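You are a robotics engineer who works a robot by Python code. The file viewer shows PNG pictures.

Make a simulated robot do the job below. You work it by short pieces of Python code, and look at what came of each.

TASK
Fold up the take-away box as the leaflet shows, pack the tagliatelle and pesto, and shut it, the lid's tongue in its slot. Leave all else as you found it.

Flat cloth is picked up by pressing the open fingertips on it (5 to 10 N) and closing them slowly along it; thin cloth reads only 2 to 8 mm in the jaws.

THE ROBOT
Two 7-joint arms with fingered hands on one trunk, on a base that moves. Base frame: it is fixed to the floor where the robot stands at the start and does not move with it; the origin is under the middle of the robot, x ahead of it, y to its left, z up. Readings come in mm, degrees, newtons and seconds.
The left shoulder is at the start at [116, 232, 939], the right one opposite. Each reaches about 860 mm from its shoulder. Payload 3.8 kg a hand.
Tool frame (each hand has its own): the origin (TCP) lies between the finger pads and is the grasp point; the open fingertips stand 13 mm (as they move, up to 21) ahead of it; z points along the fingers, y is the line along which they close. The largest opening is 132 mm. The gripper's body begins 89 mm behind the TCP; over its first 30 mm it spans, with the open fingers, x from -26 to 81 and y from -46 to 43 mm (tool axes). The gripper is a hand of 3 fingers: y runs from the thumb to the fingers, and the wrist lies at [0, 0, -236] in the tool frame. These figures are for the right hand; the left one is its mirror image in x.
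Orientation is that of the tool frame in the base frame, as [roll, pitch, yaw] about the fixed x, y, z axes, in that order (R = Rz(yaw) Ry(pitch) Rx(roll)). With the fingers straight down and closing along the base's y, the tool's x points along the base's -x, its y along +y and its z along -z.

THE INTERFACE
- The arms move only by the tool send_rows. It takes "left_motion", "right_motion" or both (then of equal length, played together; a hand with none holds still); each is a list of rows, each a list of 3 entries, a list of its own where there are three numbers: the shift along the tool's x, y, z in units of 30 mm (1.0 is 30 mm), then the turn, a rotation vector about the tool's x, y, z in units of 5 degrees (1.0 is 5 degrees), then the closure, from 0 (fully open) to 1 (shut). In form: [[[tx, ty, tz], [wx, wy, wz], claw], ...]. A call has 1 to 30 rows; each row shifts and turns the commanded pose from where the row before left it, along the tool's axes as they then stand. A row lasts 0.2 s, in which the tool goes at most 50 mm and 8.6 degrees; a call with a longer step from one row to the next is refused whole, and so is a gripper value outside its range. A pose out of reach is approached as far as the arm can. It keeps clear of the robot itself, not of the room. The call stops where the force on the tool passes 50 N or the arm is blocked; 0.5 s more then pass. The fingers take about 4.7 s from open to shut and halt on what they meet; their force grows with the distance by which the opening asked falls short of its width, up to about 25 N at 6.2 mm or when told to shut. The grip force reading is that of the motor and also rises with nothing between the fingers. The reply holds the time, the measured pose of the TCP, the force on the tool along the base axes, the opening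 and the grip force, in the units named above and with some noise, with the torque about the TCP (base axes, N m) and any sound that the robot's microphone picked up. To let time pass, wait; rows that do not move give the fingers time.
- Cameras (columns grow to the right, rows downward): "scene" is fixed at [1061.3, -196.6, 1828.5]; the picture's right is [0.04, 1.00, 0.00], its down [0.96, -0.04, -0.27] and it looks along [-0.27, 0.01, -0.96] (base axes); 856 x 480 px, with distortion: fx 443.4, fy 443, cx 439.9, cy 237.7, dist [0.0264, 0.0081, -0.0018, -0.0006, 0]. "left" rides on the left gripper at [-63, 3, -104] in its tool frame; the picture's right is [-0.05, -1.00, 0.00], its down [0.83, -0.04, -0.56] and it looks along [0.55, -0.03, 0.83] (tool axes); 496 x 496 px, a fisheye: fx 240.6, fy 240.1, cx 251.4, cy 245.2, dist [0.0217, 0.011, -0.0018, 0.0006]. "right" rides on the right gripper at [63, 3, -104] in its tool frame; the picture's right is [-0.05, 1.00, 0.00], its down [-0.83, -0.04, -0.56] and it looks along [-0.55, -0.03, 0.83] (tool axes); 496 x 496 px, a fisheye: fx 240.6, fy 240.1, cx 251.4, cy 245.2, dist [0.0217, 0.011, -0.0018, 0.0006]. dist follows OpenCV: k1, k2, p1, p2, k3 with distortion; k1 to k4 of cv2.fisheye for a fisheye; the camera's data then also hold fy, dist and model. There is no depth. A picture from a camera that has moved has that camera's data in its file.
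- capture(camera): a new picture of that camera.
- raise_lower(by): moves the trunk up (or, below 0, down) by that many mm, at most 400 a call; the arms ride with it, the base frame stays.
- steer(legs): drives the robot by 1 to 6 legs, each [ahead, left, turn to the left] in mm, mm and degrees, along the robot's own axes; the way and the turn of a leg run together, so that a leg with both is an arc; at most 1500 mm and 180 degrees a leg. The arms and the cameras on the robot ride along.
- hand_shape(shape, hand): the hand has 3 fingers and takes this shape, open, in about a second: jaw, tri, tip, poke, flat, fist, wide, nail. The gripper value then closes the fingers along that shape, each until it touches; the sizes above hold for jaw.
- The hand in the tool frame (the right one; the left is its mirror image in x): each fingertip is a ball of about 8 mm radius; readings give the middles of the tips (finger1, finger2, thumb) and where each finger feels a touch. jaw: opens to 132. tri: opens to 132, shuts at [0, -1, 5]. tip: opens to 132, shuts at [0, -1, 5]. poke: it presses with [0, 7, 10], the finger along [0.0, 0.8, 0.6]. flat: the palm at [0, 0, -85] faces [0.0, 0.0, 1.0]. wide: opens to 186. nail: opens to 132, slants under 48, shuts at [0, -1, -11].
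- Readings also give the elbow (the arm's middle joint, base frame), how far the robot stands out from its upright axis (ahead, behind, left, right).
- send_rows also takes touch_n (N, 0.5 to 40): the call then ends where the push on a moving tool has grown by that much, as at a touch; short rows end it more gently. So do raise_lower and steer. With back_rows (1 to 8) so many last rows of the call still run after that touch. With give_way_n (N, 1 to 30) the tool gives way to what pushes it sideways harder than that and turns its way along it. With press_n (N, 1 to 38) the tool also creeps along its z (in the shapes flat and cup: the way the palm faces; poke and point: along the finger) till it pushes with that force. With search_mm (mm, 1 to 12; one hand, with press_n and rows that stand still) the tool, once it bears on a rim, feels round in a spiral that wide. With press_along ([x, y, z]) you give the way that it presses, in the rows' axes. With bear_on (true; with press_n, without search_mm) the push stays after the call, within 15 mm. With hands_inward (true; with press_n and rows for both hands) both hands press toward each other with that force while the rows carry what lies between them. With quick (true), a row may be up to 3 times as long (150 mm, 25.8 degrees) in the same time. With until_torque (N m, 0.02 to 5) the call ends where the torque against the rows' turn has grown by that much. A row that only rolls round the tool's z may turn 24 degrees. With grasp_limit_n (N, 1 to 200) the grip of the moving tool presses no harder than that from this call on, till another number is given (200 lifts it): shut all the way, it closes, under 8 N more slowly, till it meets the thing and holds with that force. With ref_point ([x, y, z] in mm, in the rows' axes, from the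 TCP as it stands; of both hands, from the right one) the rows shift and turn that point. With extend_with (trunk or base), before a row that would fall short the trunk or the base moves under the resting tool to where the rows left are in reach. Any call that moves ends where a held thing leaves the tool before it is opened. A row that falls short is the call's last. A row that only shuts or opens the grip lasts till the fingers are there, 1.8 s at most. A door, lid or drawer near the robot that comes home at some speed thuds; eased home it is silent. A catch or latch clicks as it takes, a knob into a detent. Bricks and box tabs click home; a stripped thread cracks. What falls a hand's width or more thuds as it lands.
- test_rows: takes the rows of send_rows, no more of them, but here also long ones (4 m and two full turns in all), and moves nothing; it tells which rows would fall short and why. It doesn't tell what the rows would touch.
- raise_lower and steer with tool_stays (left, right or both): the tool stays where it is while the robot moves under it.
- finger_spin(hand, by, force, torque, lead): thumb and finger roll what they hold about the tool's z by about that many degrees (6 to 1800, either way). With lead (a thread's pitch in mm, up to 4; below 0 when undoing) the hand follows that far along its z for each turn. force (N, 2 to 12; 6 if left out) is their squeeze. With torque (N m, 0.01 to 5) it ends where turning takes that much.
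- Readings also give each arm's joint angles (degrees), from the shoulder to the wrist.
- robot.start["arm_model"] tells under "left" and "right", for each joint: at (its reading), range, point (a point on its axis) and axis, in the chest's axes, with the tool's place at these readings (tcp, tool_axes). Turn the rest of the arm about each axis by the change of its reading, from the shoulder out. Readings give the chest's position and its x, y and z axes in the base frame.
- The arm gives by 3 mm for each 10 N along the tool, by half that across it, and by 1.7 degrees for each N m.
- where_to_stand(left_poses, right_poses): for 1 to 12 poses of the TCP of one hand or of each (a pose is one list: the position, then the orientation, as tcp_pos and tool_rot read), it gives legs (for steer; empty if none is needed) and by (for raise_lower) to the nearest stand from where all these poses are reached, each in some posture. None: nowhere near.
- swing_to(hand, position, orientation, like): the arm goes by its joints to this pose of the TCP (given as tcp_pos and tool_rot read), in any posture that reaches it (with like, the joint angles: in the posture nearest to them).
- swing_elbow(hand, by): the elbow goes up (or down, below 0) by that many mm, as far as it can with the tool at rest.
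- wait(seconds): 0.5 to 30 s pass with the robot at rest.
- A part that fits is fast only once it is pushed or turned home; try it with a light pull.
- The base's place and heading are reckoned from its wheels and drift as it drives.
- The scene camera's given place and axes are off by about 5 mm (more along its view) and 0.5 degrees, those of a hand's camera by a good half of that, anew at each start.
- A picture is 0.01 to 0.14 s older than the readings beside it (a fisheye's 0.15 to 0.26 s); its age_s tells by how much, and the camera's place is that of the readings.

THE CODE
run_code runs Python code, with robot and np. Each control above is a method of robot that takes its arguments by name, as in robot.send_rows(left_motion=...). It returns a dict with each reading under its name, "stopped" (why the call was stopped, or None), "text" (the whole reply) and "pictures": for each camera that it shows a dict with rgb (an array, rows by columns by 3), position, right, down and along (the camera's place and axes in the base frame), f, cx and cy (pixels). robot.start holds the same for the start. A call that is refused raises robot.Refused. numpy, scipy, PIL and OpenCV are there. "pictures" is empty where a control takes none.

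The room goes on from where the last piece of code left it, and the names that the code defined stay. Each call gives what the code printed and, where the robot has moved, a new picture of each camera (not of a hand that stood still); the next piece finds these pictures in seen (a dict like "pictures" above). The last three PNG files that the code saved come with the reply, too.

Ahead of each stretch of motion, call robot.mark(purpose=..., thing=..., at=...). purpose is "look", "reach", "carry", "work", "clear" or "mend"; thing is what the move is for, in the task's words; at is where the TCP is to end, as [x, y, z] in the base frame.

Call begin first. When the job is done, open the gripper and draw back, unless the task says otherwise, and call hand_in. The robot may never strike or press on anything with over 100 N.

Request:
begin()

```text
The code runs in /workdir/runs/start0.
time: 0.0
left_tcp_pos: [429.2, 93.2, 982.7]
left_tool_rot: [180.0, 0.0, -180.0]
left_force: [-0.8, 0.3, -0.2]
left_moment: [0.0, 0.02, 0.03]
left_opening: 131.9
left_gripper_force: 0.0
left_shape: jaw
left_fingertips: [[-11.6, 73.6, 5.2], [11.0, 73.8, 5.4], [-0.2, -75.3, 3.7]]
left_joint angles: [146.4, 59.0, -58.5, 100.6, -58.6, 115.2, -4.9]
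left_elbow: [382.8, 354.2, 1077.3]
right_tcp_pos: [371.7, -235.7, 956.9]
right_tool_rot: [180.0, 0.0, -180.0]
right_force: [0.8, 0.2, -0.6]
right_moment: [0.0, 0.02, -0.01]
right_opening: 131.9
right_gripper_force: 0.1
right_shape: jaw
right_fingertips: [[11.8, 73.6, 5.1], [-11.7, 73.8, 5.0], [0.0, -75.0, 4.6]]
right_joint angles: [140.1, 88.3, -53.1, 120.3, 129.9, -115.2, -13.8]
right_elbow: [284.4, -484.3, 1049.6]
trunk travel left (down, up): [-222.0, 259.0]
robot x, y, heading: [-2.3, 0.7, 0.1]
stands out: [516.0, 301.0, 424.0, 554.0]
chest position: [69.8, -0.1, 928.4]
chest axes: [[0.7999, 0.0, -0.6001], [0.0, 1.0, 0.0], [0.6001, 0.0, 0.7999]]
at 0 s; pictures: scene, right, left
```

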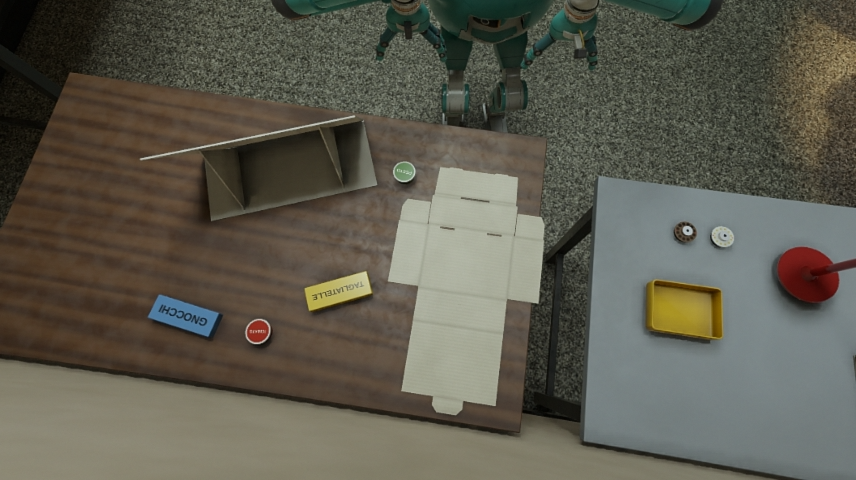

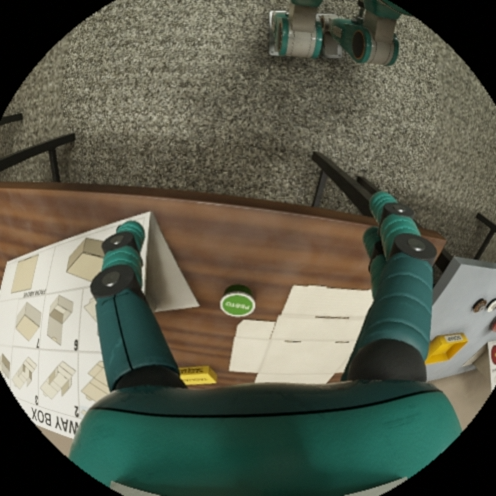

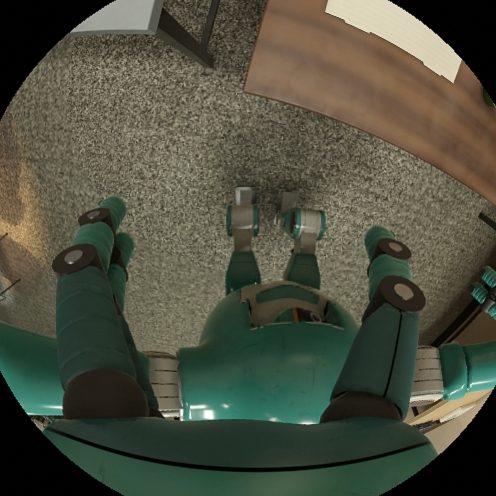

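```python
import cv2, json
from PIL import Image
P=robot.start['pictures']
for k,v in P.items():
    print(k,{a:(b if a!='rgb' else b.shape) for a,b in v.items()})
print([k for k in robot.start])
print(json.dumps(robot.start['arm_model'])[:4000])
s=P['scene']['rgb']
def up(img,box,f,name):
    x0,y0,x1,y1=box
    Image.fromarray(img[y0:y1,x0:x1]).resize((int((x1-x0)*f),int((y1-y0)*f)),Image.LANCZOS).save(name)
up(s,(370,150,570,430),5,'a.png')
up(np.ascontiguousarray(P['right']['rgb'][::-1,::-1]),(300,40,496,300),5,'b.png')
```

```text
scene {'position': array([1061.3, -196.6, 1828.5]), 'right': array([0.042 , 0.9991, 0.    ]), 'down': array([ 0.9612, -0.0404, -0.2728]), 'along': array([-0.2726,  0.0115, -0.9621]), 'f': 443.4, 'cx': 439.9, 'cy': 237.7, 'fy': 443.0, 'dist': array([ 0.0264,  0.0081, -0.0018, -0.0006,  0.    ]), 'model': 'radial', 'age_s': 0.071, 'rgb': (480, 856, 3)}
right {'position': array([ 308.8, -233.8, 1060.3]), 'right': array([ 5.030e-02,  9.988e-01, -5.000e-04]), 'down': array([ 0.8297, -0.0416,  0.5566]), 'along': array([ 0.5558, -0.0285, -0.8307]), 'f': 240.6, 'cx': 251.4, 'cy': 245.2, 'fy': 240.1, 'dist': array([ 0.0217,  0.011 , -0.0018,  0.0006]), 'model': 'fisheye', 'age_s': 0.217, 'rgb': (496, 496, 3)}
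left {'position': array([ 492.3,   96.2, 1086.5]), 'right': array([ 5.140e-02, -9.986e-01, -6.000e-04]), 'down': array([-0.8308, -0.0431,  0.5548]), 'along': array([-0.5541, -0.0281, -0.8319]), 'f': 240.6, 'cx': 251.4, 'cy': 245.2, 'fy': 240.1, 'dist': array([ 0.0217,  0.011 , -0.0018,  0.0006]), 'model': 'fisheye', 'age_s': 0.208, 'rgb': (496, 496, 3)}
['stopped', 'text', 'time', 'left_tcp_pos', 'left_tool_rot', 'left_force', 'left_moment', 'left_opening', 'left_gripper_force', 'left_shape', 'left_fingertips', 'left_joint angles', 'left_elbow', 'right_tcp_pos', 'right_tool_rot', 'right_force', 'right_moment', 'right_opening', 'right_gripper_force', 'right_shape', 'right_fingertips', 'right_joint angles', 'right_elbow', 'trunk travel left (down, up)', 'robot x, y, heading', 'stands out', 'chest position', 'chest axes', 'pictures', 'arm_model']
{"left": {"at": [146.42, 59.05, -58.54, 100.62, -58.63, 115.16, -4.86], "range": [[-66.0, 170.0], [-23.0, 147.0], [-147.0, 147.0], [2.0, 144.0], [-164.0, 164.0], [-115.0, 115.0], [-172.0, 172.0]], "point": [[20.0, 173.9, 0.0], [31.3, 231.9, 35.7], [71.1, 275.8, 112.1], [160.5, 353.7, 306.4], [153.4, 276.4, 369.1], [114.2, 93.9, 447.3], [147.2, 93.9, 403.3]], "axis": [[0.0, -0.9553, -0.2955], [-0.8331, -0.1635, 0.5284], [-0.4119, -0.4541, -0.79], [0.9033, -0.3176, -0.2884], [0.1937, 0.9018, -0.3862], [0.7971, 0.0848, 0.5979], [-0.6001, 0.0001, 0.8]], "slides": [false, false, false, false, false, false, false], "tcp": [256.0, 93.9, 258.2], "tool_axes": [[-0.8, -0.0001, -0.6001], [0.0, 1.0, -0.0001], [0.6001, -0.0001, -0.8]]}, "right": {"at": [140.07, 88.26, -53.13, 120.28, 129.94, -115.17, -13.84], "range": [[-66.0, 170.0], [-23.0, 147.0], [-147.0, 147.0], [2.0, 144.0], [-164.0, 164.0], [-115.0, 115.0], [-172.0, 172.0]], "point": [[20.0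, -173.9, 0.0], [33.1, -232.3, 34.4], [53.2, -312.6, 84.5], [101.0, -484.1, 226.2], [98.8, -413.7, 296.7], [82.1, -235.8, 391.7], [115.1, -235.8, 347.8]], "axis": [[0.0, -0.9553, 0.2955], [0.7668, -0.1897, -0.6132], [0.2083, -0.8302, 0.5172], [-0.9777, -0.1628, 0.1324], [-0.0828, 0.8791, 0.4695], [0.7756, -0.239, 0.5843], [0.6016, -0.0005, -0.7988]], "slides": [false, false, false, false, false, false, false], "tcp": [224.3, -235.9, 202.9], "tool_axes": [[-0.7988, -0.0003, -0.6016], [0.0, 1.0, -0.0006], [0.6016, -0.0005, -0.7988]]}}
at 0 s; pictures: a.png, b.png
```

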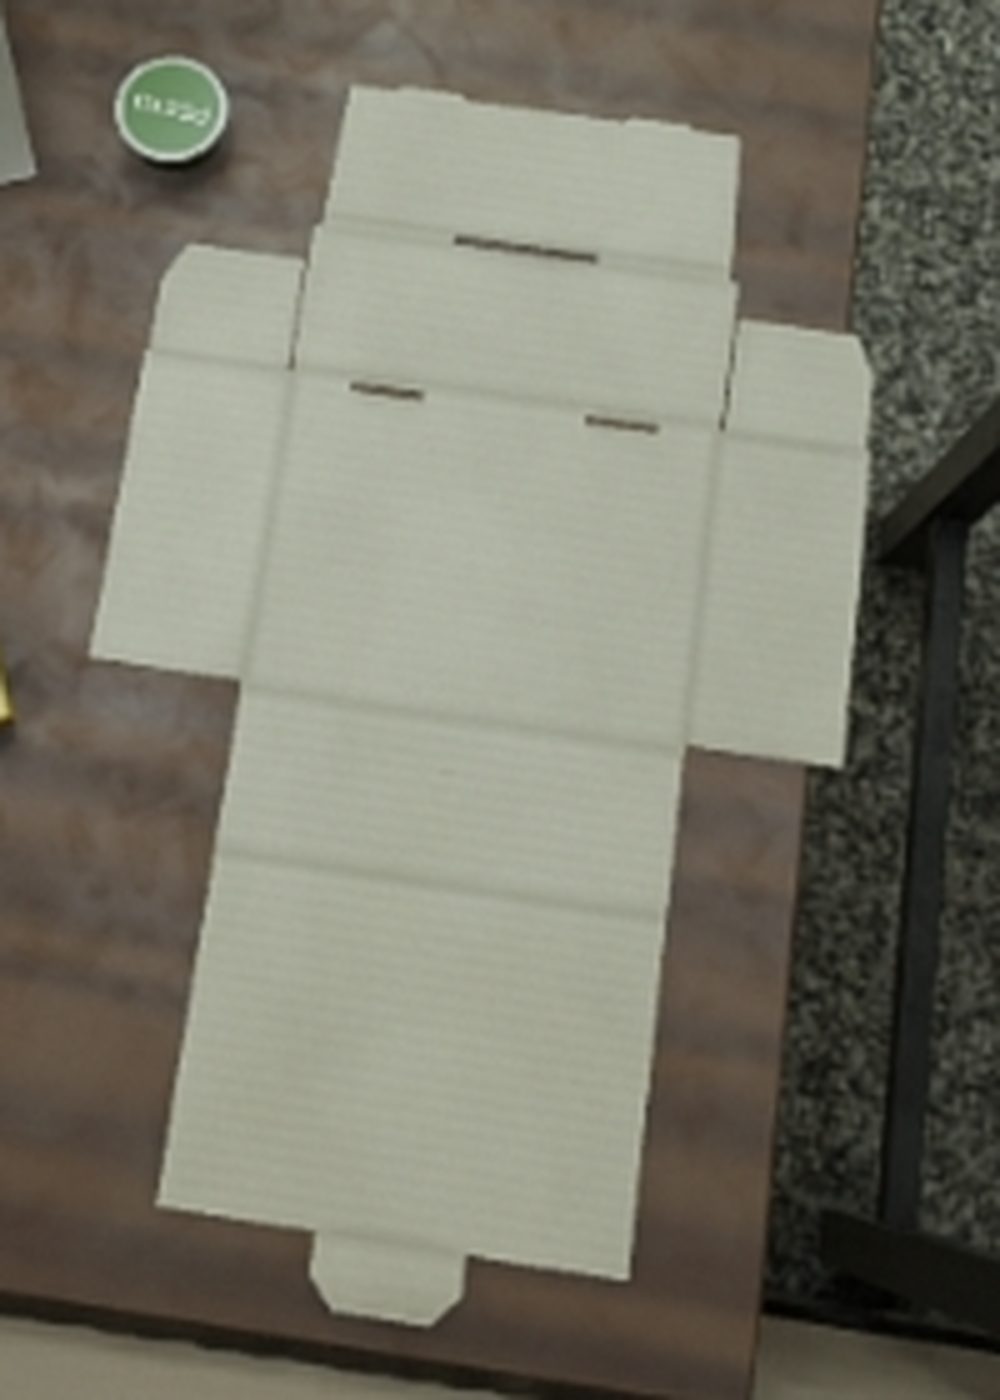

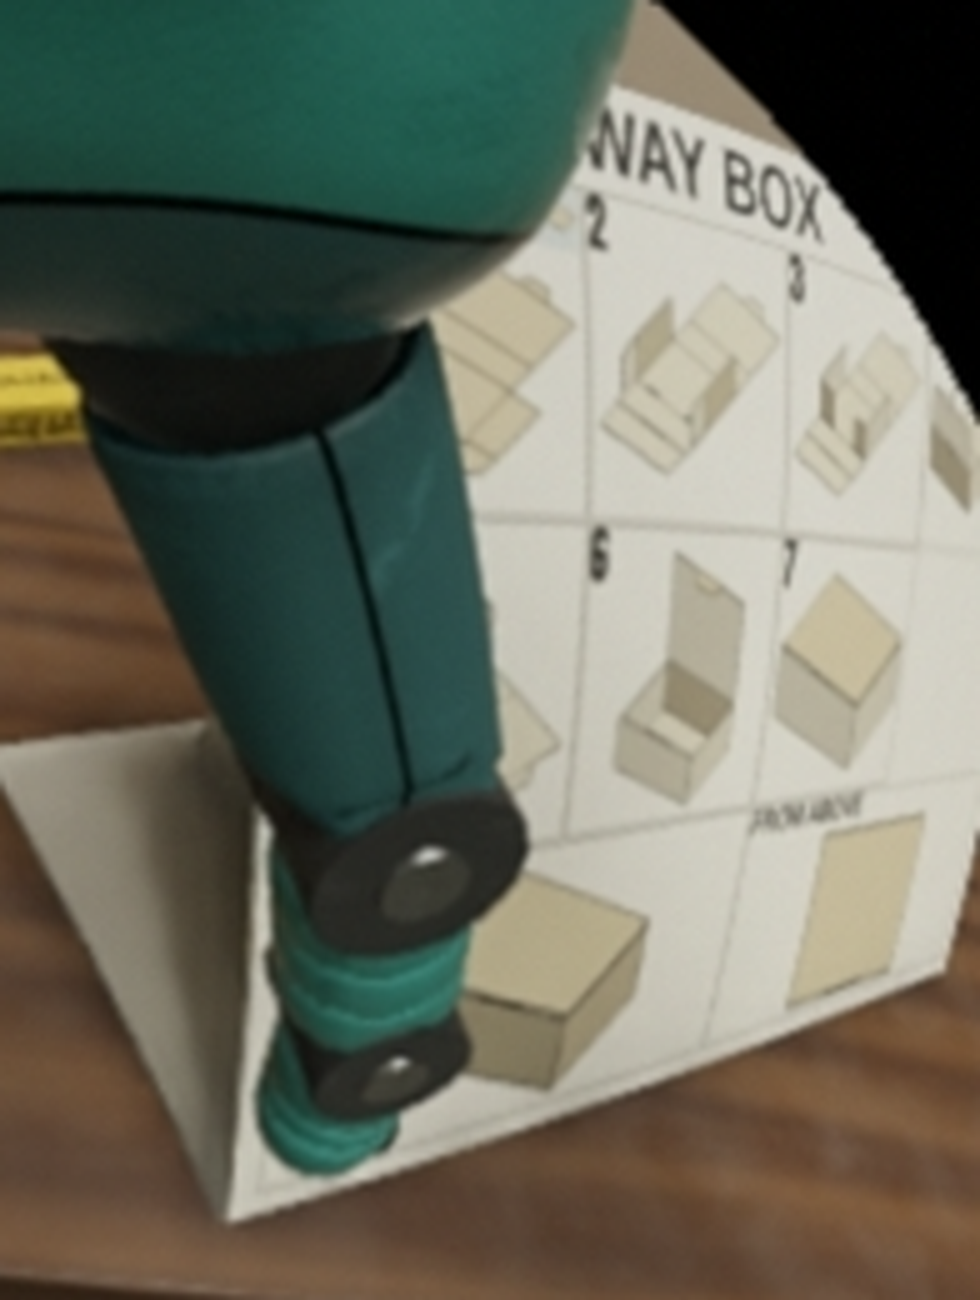

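```python
from scipy.spatial.transform import Rotation as Rot
def camR(c):
    R=np.stack([np.array(c['right'],float),np.array(c['down'],float),np.array(c['along'],float)],1)
    u,s_,vt=np.linalg.svd(R); return u@vt
def Kof(c): return np.array([[c['f'],0,c['cx']],[0,c.get('fy',c['f']),c['cy']],[0,0,1.]])
def ray(c,uv):
    p=np.array(uv,float).reshape(-1,1,2)
    if c['model']=='fisheye':
        x=(p[:,0,0]-c['cx'])/c['f']; y=(p[:,0,1]-c['cy'])/c['fy']
        rd=np.hypot(x,y); th=rd.copy(); k=c['dist']
        for i in range(30):
            th=rd/(1+k[0]*th**2+k[1]*th**4+k[2]*th**6+k[3]*th**8)
        d=np.stack([x/np.maximum(rd,1e-9)*np.sin(th),y/np.maximum(rd,1e-9)*np.sin(th),np.cos(th)],1)
    else:
        n=cv2.undistortPoints(p,Kof(c),np.array(c['dist'])).reshape(-1,2)
        d=np.c_[n,np.ones(len(n))]
    d=d@camR(c).T
    d/=np.linalg.norm(d,axis=1)[:,None]
    return d if np.ndim(uv)>1 else d[0]
def proj(c,X):
    X=np.array(X,float); one=X.ndim==1
    q=(X.reshape(-1,3)-c['position'])@camR(c)
    if c['model']=='fisheye':
        r=np.hypot(q[:,0],q[:,1]); th=np.arctan2(r,q[:,2]); k=c['dist']
        rd=th*(1+k[0]*th**2+k[1]*th**4+k[2]*th**6+k[3]*th**8)
        uv=np.stack([c['cx']+c['f']*rd*q[:,0]/np.maximum(r,1e-9),c['cy']+c['fy']*rd*q[:,1]/np.maximum(r,1e-9)],1)
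    else:
        uv=cv2.projectPoints(q.reshape(-1,1,3),np.zeros(3),np.zeros(3),Kof(c),np.array(c['dist']))[0].reshape(-1,2)
    return uv[0] if one else uv
def onz(c,uv,z):
    d=ray(c,uv); p=np.array(c['position'])
    if d.ndim==1: return p+d*(z-p[2])/d[2]
    return p+d*((z-p[2])/d[:,2])[:,None]
def tri(obs):
    A=np.zeros((3,3));b=np.zeros(3)
    for c,uv in obs:
        d=ray(c,uv);M=np.eye(3)-np.outer(d,d);A+=M;b+=M@np.array(c['position'])
    X=np.linalg.solve(A,b)
    return X,[np.round(proj(c,X)-uv,1) for c,uv in obs]
from PIL import ImageDraw
def crop(img,box,f,name,grid=10,pts=None,segs=None,gain=None):
    x0,y0,x1,y1=box
    a=img[y0:y1,x0:x1]
    if gain is not None:
        a=np.clip((a.astype(float)-gain[0])*255/(gain[1]-gain[0]),0,255)
    im=Image.fromarray(a.astype(np.uint8)).resize((int((x1-x0)*f),int((y1-y0)*f)),Image.BICUBIC)
    d=ImageDraw.Draw(im)
    T=lambda p:((p[0]-x0+.5)*f,(p[1]-y0+.5)*f)
    if grid:
        for x in range((x0//grid+1)*grid,x1,grid):
            X=(x-x0+.5)*f; d.line([(X,0),(X,8)],fill=(255,255,0)); d.text((X+2,8),str(x),fill=(255,255,0))
        for y in range((y0//grid+1)*grid,y1,grid):
            Y=(y-y0+.5)*f; d.line([(0,Y),(8,Y)],fill=(255,255,0)); d.text((10,Y-5),str(y),fill=(255,255,0))
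        for x in range((x0//grid+1)*grid,x1,grid):
            for y in range((y0//grid+1)*grid,y1,grid):
                X,Y=T((x,y)); d.rectangle([X-.6,Y-.6,X+.6,Y+.6],fill=(255,0,255))
    if segs is not None:
        for sg in segs:
            d.line([T(p) for p in sg],fill=(255,0,0))
    if pts is not None:
        for p in pts:
            X,Y=T(p); d.ellipse([X-3,Y-3,X+3,Y+3],outline=(255,0,0))
    im.save(name)
S0,R0,L0=P['scene'],P['right'],P['left']
# average several captures for less grain
def avgcap(cam,n=8):
    cs=[robot.capture(camera=cam) for i in range(n)]
    cs=[c['pictures'][cam] if 'pictures' in c else c for c in cs]
    c=dict(cs[-1]); c['rgb']=np.mean([x['rgb'] for x in cs],0).round().astype(np.uint8); return c
r=robot.capture(camera='scene'); print(r.keys(), r.get('text'))
S0=avgcap('scene'); R0=avgcap('right'); L0=avgcap('left')
crop(S0['rgb'],(380,125,560,310),6,'a.png')
crop(R0['rgb'],(210,220,460,390),5,'b.png')
crop(L0['rgb'],(230,0,496,130),5,'c.png')
```

```text
dict_keys(['stopped', 'text', 'taken', 'pictures']) taken
at 0 s; pictures: a.png, b.png, c.png
```

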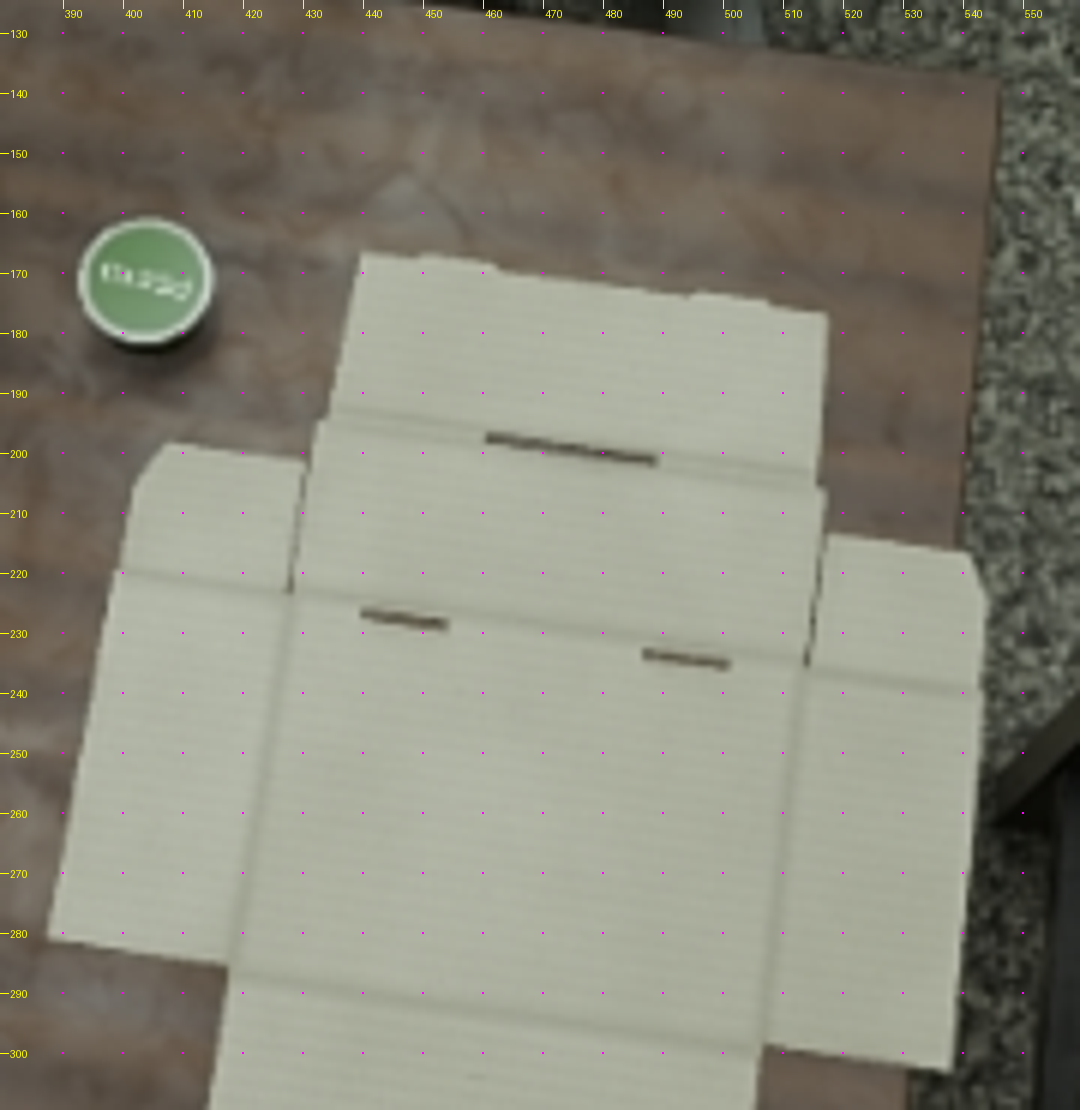

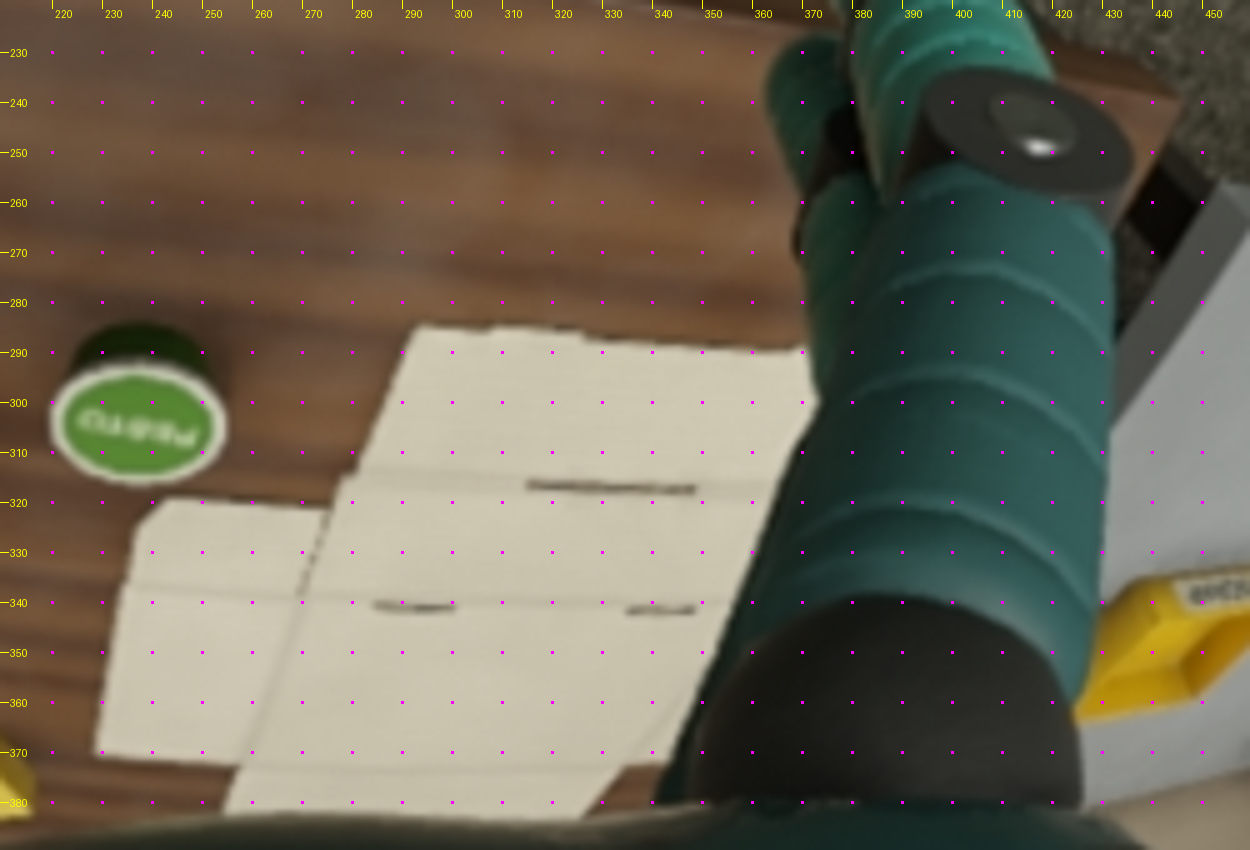

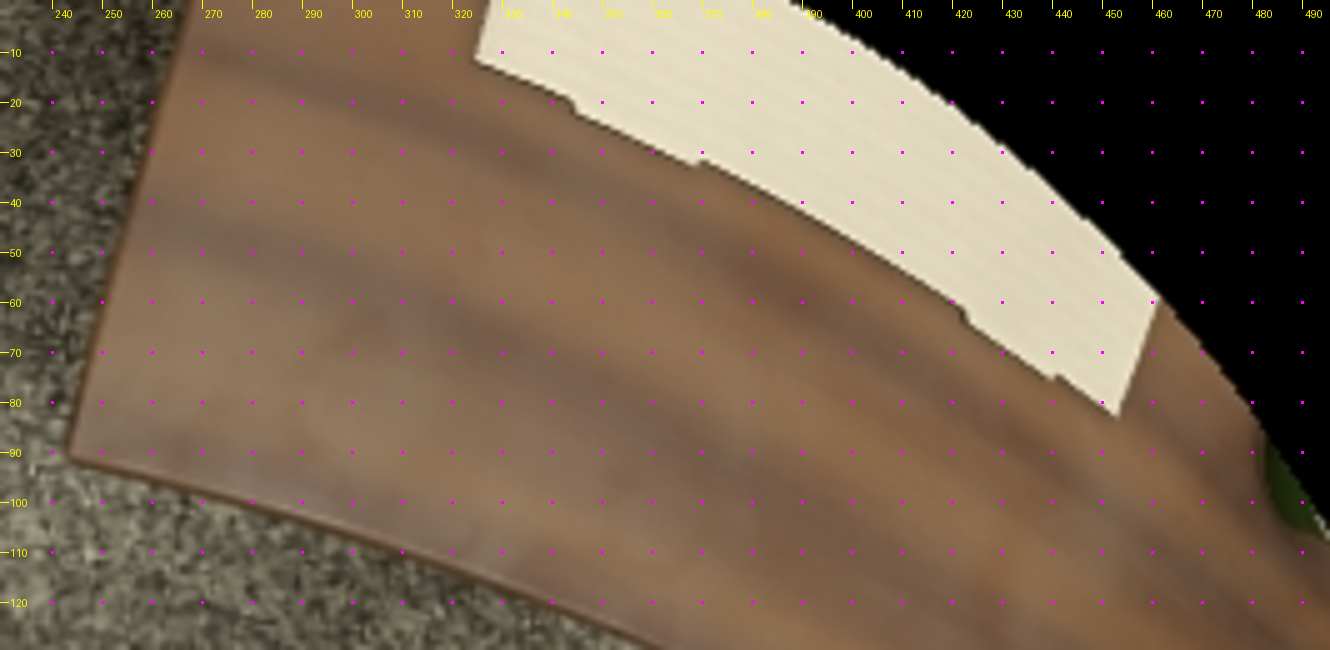

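```python
np.set_printoptions(precision=1,suppress=True,linewidth=160)
for n,o in {
 'innerR':[(S0,(439.7,166.5)),(R0,(293,284.6)),(L0,(453,82.8))],
 'innerL':[(S0,(517.5,177)),(L0,(324.4,11.6))],
 'tablecorner':[(S0,(546,137.5)),(R0,(446,239.5)),(L0,(243,91))],
 'sideRback':[(S0,(387.4,281)),(R0,(228.3,370.5))],
 'earR':[(S0,(407,198.3)),(R0,(242.5,319.3))],
 'slotR':[(S0,(460.3,197.3)),(R0,(314.8,316.5))],
 'slotL':[(S0,(489,201.3)),(R0,(349,317.5))],
 'pesto':[(S0,(403.8,171.3)),(R0,(237.2,304.2))],
 }.items():
    print(n,*tri(o))
print(tri([(R0,(293,284.6)),(L0,(453,82.8))]))
print(tri([(R0,(446,239.5)),(L0,(243,91))]))
crop(S0['rgb'],(380,270,560,440),6,'a.png')
crop(S0['rgb'],(130,100,430,360),4,'b.png',grid=20)
```

```text
innerR [ 575.9 -179.2  783.3] [array([-1. ,  0.2]), array([1. , 1.3]), array([-1.4,  0.9])]
innerL [615.2  19.5 787.7] [array([0.2, 0.1]), array([0.4, 0.3])]
tablecorner [504.9 105.2 774.5] [array([-0.3,  1.5]), array([ 2. , -0.2]), array([1.6, 1.4])]
sideRback [ 866.6 -316.6  781.5] [array([-1.2, -0.1]), array([ 1.1, -0.1])]
earR [ 657.9 -265.2  781.2] [array([-1.1, -0. ]), array([ 1.5, -0.1])]
slotR [ 661.4 -130.9  780.8] [array([-1. ,  0.3]), array([ 1.4, -0.1])]
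slotL [675.4 -59.2 780.4] [array([-1. ,  0.4]), array([ 1.3, -0.1])]
pesto [ 593.3 -269.2  801.8] [array([-0.6, -0. ]), array([ 1. , -0.1])]
(array([ 577. , -181.4,  781.5]), [array([-0.5,  1.1]), array([-1.1,  0.7])])
(array([507.8, 106.9, 769.1]), [array([ 0.4, -0.5]), array([ 0.5, -0.7])])
at 0 s; pictures: a.png, b.png
```

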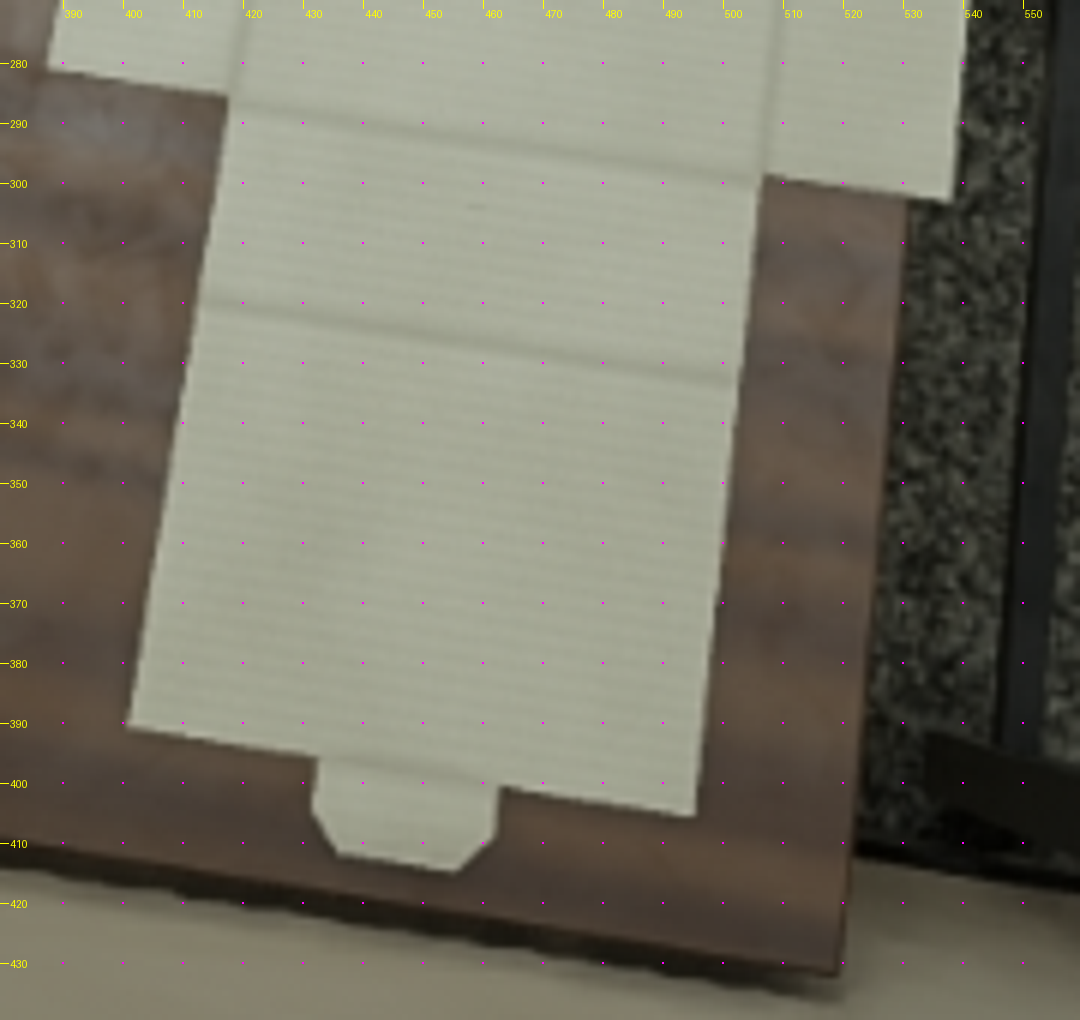

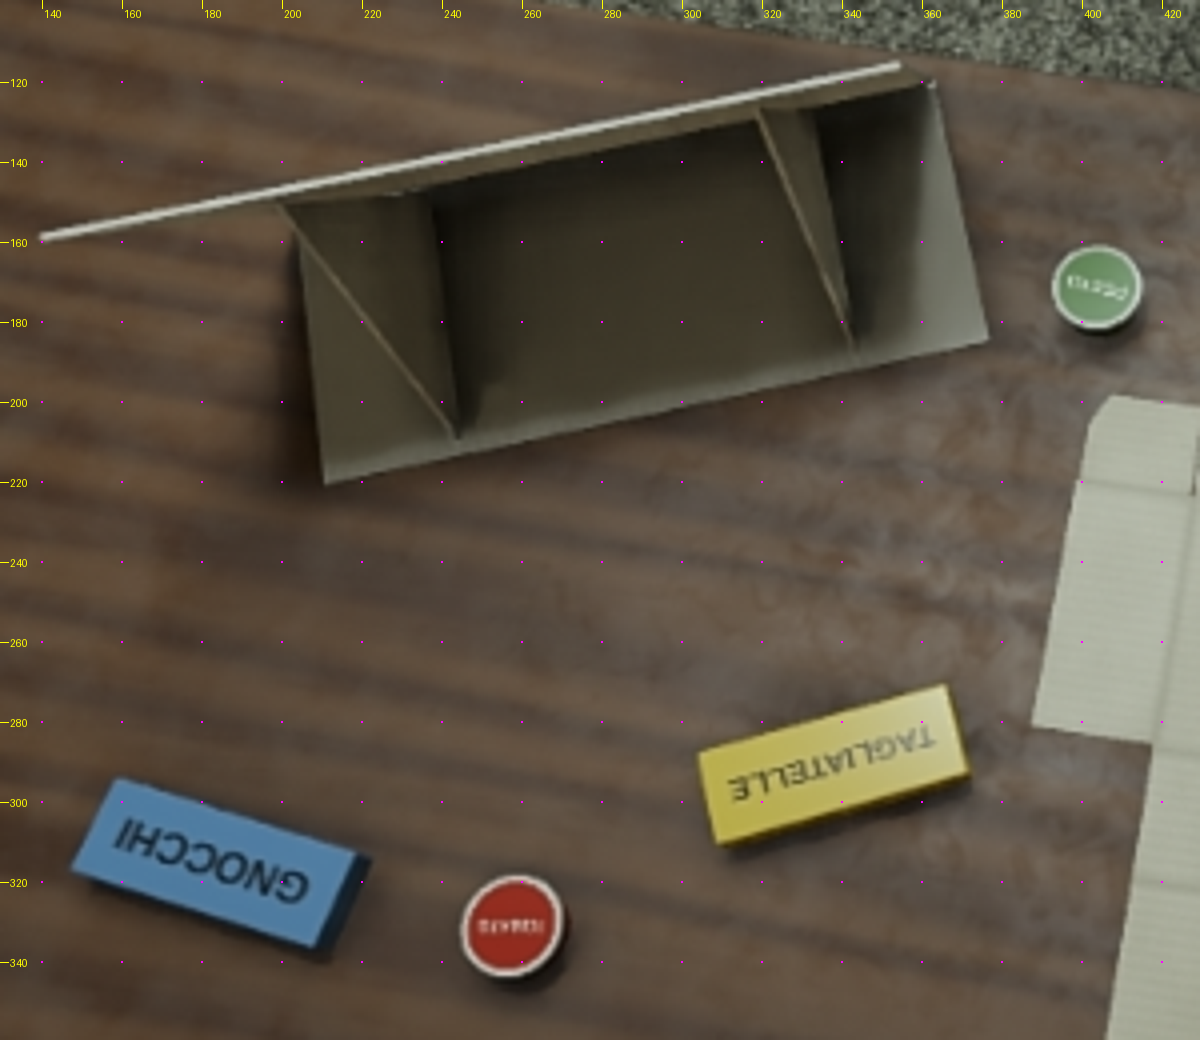

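```python
pix={'innerR':(439.7,166.5),'innerL':(517.5,177),'topR1':(434.5,194),'topR':(432.3,194.6),'topL':(517,206),
'baseFR':(428,223.5),'baseFL':(513.8,235.7),'baseBR':(417.5,285.8),'baseBL':(506.7,299.5),
'sideRF':(398.5,219.5),'sideRB':(387.4,281),'sideLF':(543.3,239.7),'sideLB':(538.3,303.2),
'earR0':(430.5,201.2),'earR1':(407,198.3),'earR2':(401.7,205.5),'earL0':(517.3,213.3),'earL1':(541,216.5),'earL2':(544.3,224.5),
'backR':(412.2,319.7),'backL':(502.8,333.6),'lidR':(400.7,390.6),'lidL':(495.4,405.7),
'tg0':(432.5,395.8),'tg1':(431.3,404.5),'tg2':(435.7,411.7),'tg3':(455.5,414.8),'tg4':(462,409),'tg5':(462.7,400.4),
'slotR':(460.3,197.3),'slotL':(489,201.3),'sR0':(439.5,226.6),'sR1':(454,228.7),'sL0':(486.5,233.3),'sL1':(501.2,235.3),
'tabR0':(449.5,167),'tabR1':(462.3,168.6),'tabL0':(494.7,173.2),'tabL1':(507.5,174.8)}
W={k:onz(S0,v,778) for k,v in pix.items()}
c=np.mean([W[k] for k in ['baseFR','baseFL','baseBR','baseBL']],0)
d=(W['baseFL']-W['baseFR']+W['baseBL']-W['baseBR']); a1=np.degrees(np.arctan2(-d[0],d[1]))
d=(W['lidR']+W['lidL']-W['innerR']-W['innerL']); a2=np.degrees(np.arctan2(d[1],d[0]))
print(c,a1,a2)
Rb=Rot.from_euler('z',a2,degrees=True).as_matrix()
for k in W: print(k,W[k],(W[k]-c)@Rb)
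for k,v in {'t0':(546,137.5),'t1':(519.5,431.5),'t2':(70,73),'t3':(0,357),'stand0':(363,120),'stand1':(376.5,184),'stand2':(210.5,220)}.items():
    X=onz(S0,v,775); print(k,X,(X-c)@Rb)
for k,v in {'tag0':(304,287.8),'tag1':(366,270.5),'tag2':(372,292.7),'tag3':(308.7,310.5),'pesto':(403.8,171.3),'pesto0':(392.4,171.3),'pesto1':(415.2,171.3)}.items():
    X=onz(S0,v,803); print(k,X,(X-c)@Rb)
for z in (950,1000,1050,1100): print(onz(S0,(354,116),z),onz(S0,(140,159),z))
```

```text
[ 823.8 -122.2  778. ] -11.052996455591952 -10.83883326140666
innerR [ 573.  -176.5  778. ] [-236.2 -100.5    0. ]
innerL [610.7  21.1 778. ] [-236.3  100.7    0. ]
topR1 [ 648.1 -192.9  778. ] [-159.3 -102.4    0. ]
topR [ 649.5 -198.5  778. ] [-156.9 -107.7    0. ]
topL [689.1  12.9 778. ] [-157.7  107.3    0. ]
baseFR [ 725.8 -212.1  778. ] [ -79.4 -106.7    0. ]
baseFL [766.2  -1.9 778. ] [-79.2 107.4   0. ]
baseBR [ 880.9 -242.5  778. ] [  78.6 -107.4    0. ]
baseBL [922.5 -32.4 778. ] [ 80.  106.8   0. ]
sideRF [ 712.2 -285.1  778. ] [ -79.  -180.9    0. ]
sideRB [ 866.2 -314.2  778. ] [  77.7 -180.6    0. ]
sideLF [779.6  69.5 778. ] [-79.6 180.    0. ]
sideLB [934.3  41.3 778. ] [ 77.7 181.4   0. ]
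earR0 [ 667.1 -203.7  778. ] [-138.7 -109.5    0. ]
earR1 [ 656.8 -262.7  778. ] [-137.6 -169.4    0. ]
earR2 [ 675.6 -276.4  778. ] [-116.6 -179.3    0. ]
earL0 [708.5  11.9 778. ] [-138.5  110.     0. ]
earL1 [719.4  70.1 778. ] [-138.7  169.3    0. ]
earL2 [740.6  76.1 778. ] [-119.   179.1    0. ]
backR [ 960.4 -257.2  778. ] [ 159.5 -106.9    0. ]
backL [1001.   -48.1  778. ] [160.1 106.2   0. ]
lidR [1115.9 -286.6  778. ] [ 317.8 -106.5    0. ]
lidL [1156.4  -77.3  778. ] [318.2 106.7   0. ]
tg0 [1130.  -215.9  778. ] [318.3 -34.5   0. ]
tg1 [1148.  -219.2  778. ] [336.6 -34.3   0. ]
tg2 [1163.3 -210.1  778. ] [349.9 -22.4   0. ]
tg3 [1171.5 -166.7  778. ] [349.8  21.7   0. ]
tg4 [1160.2 -151.7  778. ] [335.9  34.3   0. ]
tg5 [1142.4 -149.1  778. ] [317.9  33.5   0. ]
slotR [ 659.8 -128.1  778. ] [-160.1  -36.6    0. ]
slotL [673.6 -56.4 778. ] [-160.    36.3    0. ]
sR0 [ 735.  -183.9  778. ] [-75.7 -77.2   0. ]
sR1 [ 742.  -148.2  778. ] [-75.5 -40.9   0. ]
sL0 [757.2 -68.6 778. ] [-75.5  40.1   0. ]
sL1 [763.9 -32.8 778. ] [-75.7  76.6   0. ]
tabR0 [ 575.5 -151.4  778. ] [-238.5  -75.4    0. ]
tabR1 [ 581.3 -118.7  778. ] [-238.9  -42.1    0. ]
tabL0 [597.7 -36.4 778. ] [-238.3   41.8    0. ]
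tabL1 [603.5  -4.  778. ] [-238.6   74.7    0. ]
t0 [500.9 106.2 775. ] [-360.1  163.7   -3. ]
t1 [1211.3  -28.4  775. ] [362.9 165.   -3. ]
t2 [  265.  -1153.1   775. ] [ -355.  -1117.5    -3. ]
t3 [  999.2 -1172.    775. ] [ 369.7 -998.1   -3. ]
stand0 [ 429.1 -374.6  775. ] [-340.3 -322.1   -3. ]
stand1 [ 613.6 -339.8  775. ] [-165.6 -253.2   -3. ]
stand2 [ 693.9 -749.6  775. ] [  -9.6 -640.6   -3. ]
tag0 [ 878.7 -504.8  803. ] [ 125.8 -365.4   25. ]
tag1 [ 843.7 -361.4  803. ] [  64.5 -231.2   25. ]
tag2 [ 896.9 -347.3  803. ] [ 114.1 -207.4   25. ]
tag3 [ 931.7 -491.8  803. ] [ 175.4 -342.7   25. ]
pesto [ 594.  -267.5  803. ] [-198.4 -185.9   25. ]
pesto0 [ 592.8 -296.   803. ] [-194.2 -214.1   25. ]
pesto1 [ 595.1 -239.   803. ] [-202.7 -157.7   25. ]
[ 523.4 -365.   950. ] [ 611.9 -817.6  950. ]
[ 554.  -355.4 1000. ] [ 637.5 -782.3 1000. ]
[ 584.6 -345.9 1050. ] [ 663.1 -746.9 1050. ]
[ 615.2 -336.3 1100. ] [ 688.6 -711.6 1100. ]
at 0 s; pictures: none, as the robot has not moved
```

```python
print('grey',tri([(S0,(599,176)),(L0,(122,27)),(R0,(455,257))]))
crop(L0['rgb'],(40,0,280,110),5,'a.png')
crop(S0['rgb'],(350,0,640,200),4,'b.png')
AM=robot.start['arm_model']
def fk(hand,q,chest=None):
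    m=AM[hand]; R=np.eye(3); t=np.zeros(3); pts=[]
    for i in range(7):
        p=np.array(m['point'][i]); a=np.array(m['axis'][i]); a=a/np.linalg.norm(a)
        pts.append(R@p+t)
        Ri=Rot.from_rotvec(a*np.radians(q[i]-m['at'][i])).as_matrix()
        t=R@(p-Ri@p)+t; R=R@Ri
    tcp=R@np.array(m['tcp'])+t; Rt=R@np.array(m['tool_axes']).T
    cp,cR=chest
    return cp+cR@tcp,cR@Rt,[cp+cR@p for p in pts]
last=robot.start
def chest(r=None):
    r=r or last
    return np.array(r['chest position']),np.array(r['chest axes']).T
for h in ('left','right'):
    p,R_,pts=fk(h,last[h+'_joint angles'],chest()); print(p,R_,np.array(pts))
    print(np.linalg.norm(pts[3]-pts[1]),np.linalg.norm(pts[5]-pts[3]))
import inspect
print([m for m in dir(robot) if not m.startswith('_')])
```

```text
grey (array([606.1, 260.3, 719.6]), [array([3.6, 4.5]), array([19.6,  6.3]), array([8.6, 3.4])])
[429.3  93.6 981.3] [[-1.  0. -0.]
 [ 0.  1.  0.]
 [ 0.  0. -1.]] [[  85.8  173.8  916.4]
 [ 116.3  231.8  938.2]
 [ 194.   275.6  975.4]
 [ 382.2  353.4 1077.1]
 [ 414.1  276.1 1131.5]
 [ 429.6   93.6 1217.7]
 [ 429.5   93.6 1162.7]]
323.73256204855653 299.15156787699306
[ 371.  -236.3  956.3] [[-1.  0.  0.]
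 [ 0.  1. -0.]
 [-0. -0. -1.]] [[  85.8 -174.   916.4]
 [ 116.9 -232.4  936.1]
 [ 163.  -312.7  964.1]
 [ 286.1 -484.3 1048.8]
 [ 326.6 -413.9 1106.6]
 [ 370.2 -236.1 1192.7]
 [ 370.3 -236.1 1137.8]]
323.72710600515506 298.9970601205606
['Refused', 'start']
at 0 s; pictures: a.png, b.png
```

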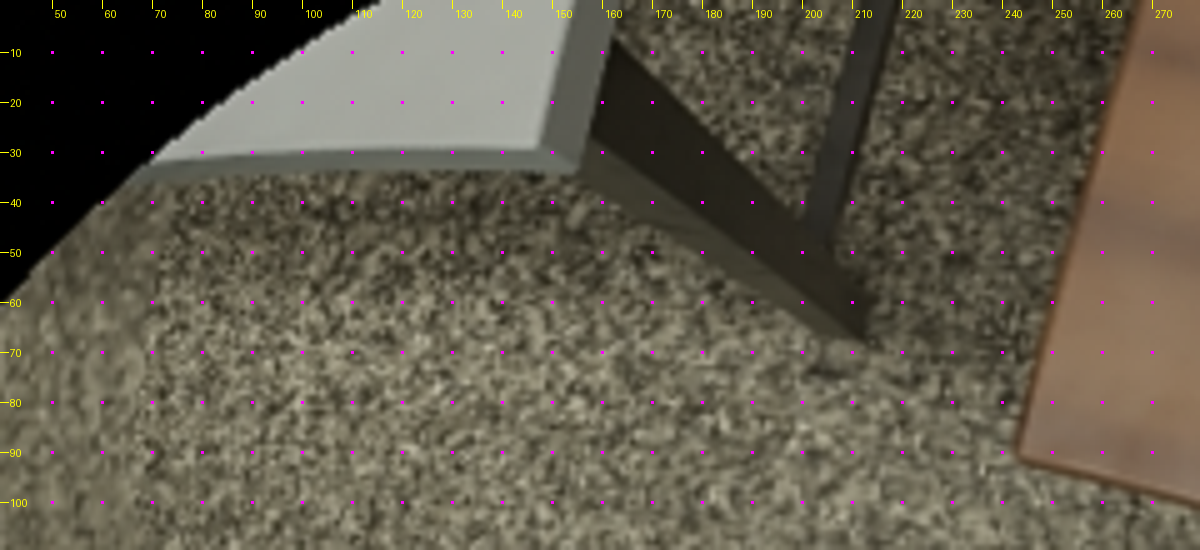

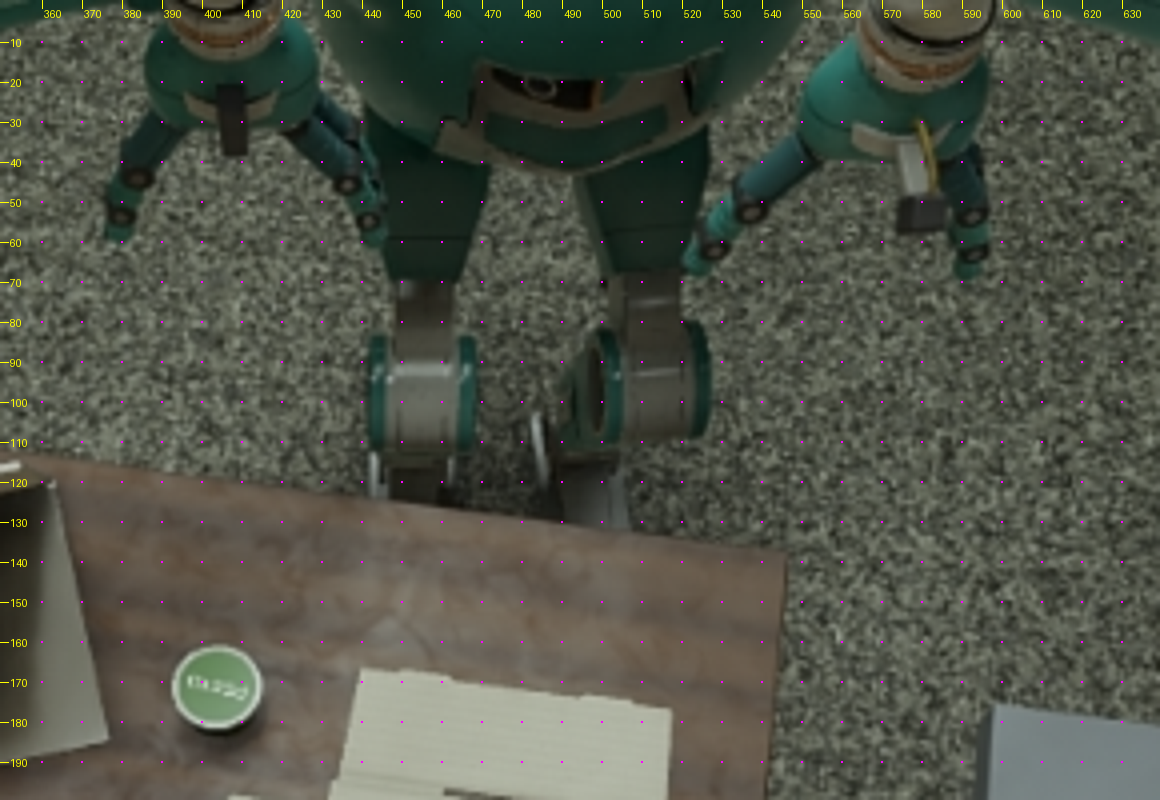

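```python
print('grey',tri([(S0,(597.3,175.3)),(L0,(147,29)),(R0,(455,257))]))
Z=np.array([0,0,1.]); HD=-10.85
def axes(h): 
    a=np.radians(h); return np.array([np.cos(a),np.sin(a),0]),np.array([-np.sin(a),np.cos(a),0])
U,V=axes(HD); ZT=776.; C0=np.array([823.8,-122.2,ZT]); RT=np.stack([U,V,Z],1)
def T(u,v,z=0): return C0+U*u+V*v+Z*z
def toT(p): return (np.array(p)-C0)@RT
def unit(a): a=np.array(a,float); return a/np.linalg.norm(a)
def ori(z,y):
    z=unit(z); y=np.array(y,float); y=unit(y-z*(y@z)); return np.stack([np.cross(y,z),y,z],1)
def rv(ax,deg): return Rot.from_rotvec(unit(ax)*np.radians(deg)).as_matrix()
def rpy(R): return Rot.from_matrix(R).as_euler('xyz',degrees=True)
def Rof(e): return Rot.from_euler('xyz',e,degrees=True).as_matrix()
def P6(p,R): return [float(x) for x in list(p)+list(rpy(R))]
sd=lambda a:np.sin(np.radians(a)); cd=lambda a:np.cos(np.radians(a))
def earpose(s,wall,ear,C,Rb,along=36,out=50,lean=17):
    # s=-1 right, +1 left ; box frame
    p=np.array([-79-along,s*(107+out),1.]); R=ori([sd(lean),-s*cd(lean),0],[0,0,1])
    Re=rv([0,1,0],ear); h=np.array([-79,0,1.]); p=h+Re@(p-h); R=Re@R
    Rw=rv([1,0,0],s*wall); h=np.array([0,s*107,1.]); p=h+Rw@(p-h); R=Rw@R
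    return C+Rb@p,Rb@R
C1=T(-268,74)
rp=[P6(*earpose(-1,w,e,C1,RT)) for w,e in [(0,0),(60,0),(125,0),(90,60),(90,125)]]
lp=[P6(*earpose(1,w,e,C1,RT)) for w,e in [(0,0),(60,0),(125,0),(90,60),(90,125)]]
Rs=RT@ori([.5,-.5,-.707],[1,1,0])
sl=[P6(T(10,45,12),Rs),P6(T(-258,119,12),Rs)]
print(np.array(rp))
print(robot.where_to_stand(left_poses=lp+sl,right_poses=rp))
print(robot.where_to_stand(left_poses=lp,right_poses=rp))
print(robot.where_to_stand(left_poses=sl))
print(robot.where_to_stand(right_poses=[P6([888,-426,792],ori([0,0,-1],[.97,.24,0]))]))
for h in ('left','right'):
    p=np.array(last[h+'_tcp_pos']);R=Rof(last[h+'_tool_rot'])
    print(proj(S0,np.array(last[h+'_fingertips'])@R.T+p))
```

```text
grey (array([601.6, 244.1, 718.5]), [array([-1. ,  4.1]), array([5. , 5.7]), array([4.8, 2.1])])
[[ 432.  -131.6  777.    90.     0.   152.2]
 [ 436.7 -107.1  820.3  148.9   14.7  160.5]
 [ 446.8  -54.3  818.  -143.8   13.9  179.1]
 [ 465.   -55.3  827.   180.    17.   109.2]
 [ 502.6  -64.2  827.  -180.    17.    44.1]]
{'stopped': None, 'text': 'legs: [[75.0, 0.0, 0.0], [0.0, 0.0, -15.0]]\nby: 100.0', 'legs': [[75.0, 0.0, 0.0], [0.0, 0.0, -15.0]], 'by': 100.0, 'pictures': {}}
{'stopped': None, 'text': 'legs: []\nby: 100.0', 'legs': [], 'by': 100.0, 'pictures': {}}
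{'stopped': None, 'text': 'legs: [[150.0, -75.0, 0.0]]\nby: 0.0', 'legs': [[150.0, -75.0, 0.0]], 'by': 0.0, 'pictures': {}}
{'stopped': None, 'text': 'legs: [[300.0, -225.0, 0.0]]\nby: 100.0', 'legs': [[300.0, -225.0, 0.0]], 'by': 100.0, 'pictures': {}}
[[591.7  66.8]
 [590.5  58.1]
 [524.3  64.8]]
[[442.   49.6]
 [442.5  58.3]
 [377.9  56. ]]
at 0 s; pictures: scene
```

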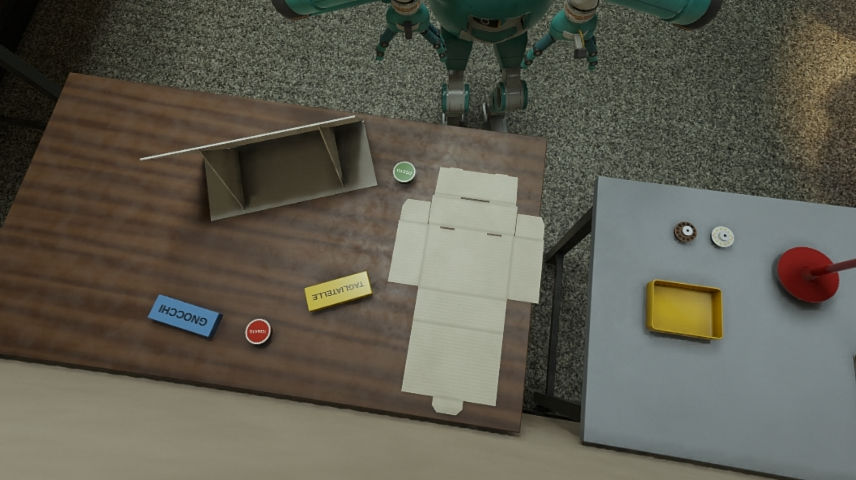

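```python
LOG=[]
def show(r,keys=None):
    global last
    last=r; LOG.append({k:v for k,v in r.items() if k!='pictures'})
    print(r['text'])
robot.mark(purpose='reach',thing='take-away box',at=[429,93,1113])
show(robot.raise_lower(by=130))
R1=avgcap('right'); S1=avgcap('scene'); L1=avgcap('left'); st1=last
up(np.ascontiguousarray(R1['rgb'][::-1,::-1]),(280,60,496,330),5,'b.png')
```

```text
time: 2.1
left_tcp_pos: [429.2, 92.6, 1110.2]
left_tool_rot: [179.9, -0.2, 180.0]
left_force: [-0.3, -0.1, 0.1]
left_moment: [-0.02, 0.0, -0.01]
left_opening: 131.9
left_gripper_force: 0.0
left_shape: jaw
left_fingertips: [[-11.6, 73.6, 5.2], [11.0, 73.8, 5.4], [-0.2, -75.3, 3.7]]
left_joint angles: [138.4, 56.7, -59.2, 95.3, -60.7, 115.2, -10.0]
left_elbow: [358.1, 346.9, 1207.9]
right_tcp_pos: [371.5, -236.6, 1085.9]
right_tool_rot: [-179.9, -0.1, 180.0]
right_force: [0.0, -0.5, 0.0]
right_moment: [-0.01, 0.01, 0.01]
right_opening: 131.9
right_gripper_force: 0.1
right_shape: jaw
right_fingertips: [[11.8, 73.6, 5.1], [-11.7, 73.8, 5.0], [0.0, -75.0, 4.6]]
right_joint angles: [130.8, 85.1, -53.7, 115.6, 127.0, -115.2, -17.8]
right_elbow: [267.6, -479.3, 1179.8]
trunk travel left (down, up): [-352.0, 129.0]
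robot x, y, heading: [-2.2, 0.7, 0.1]
stands out: [517.0, 280.0, 420.0, 548.0]
chest position: [47.0, 0.1, 1051.4]
chest axes: [[0.8756, 0.0, -0.483], [0.0, 1.0, 0.0], [0.483, 0.0, 0.8756]]
at 2 s; pictures: scene, right, left, b.png
```

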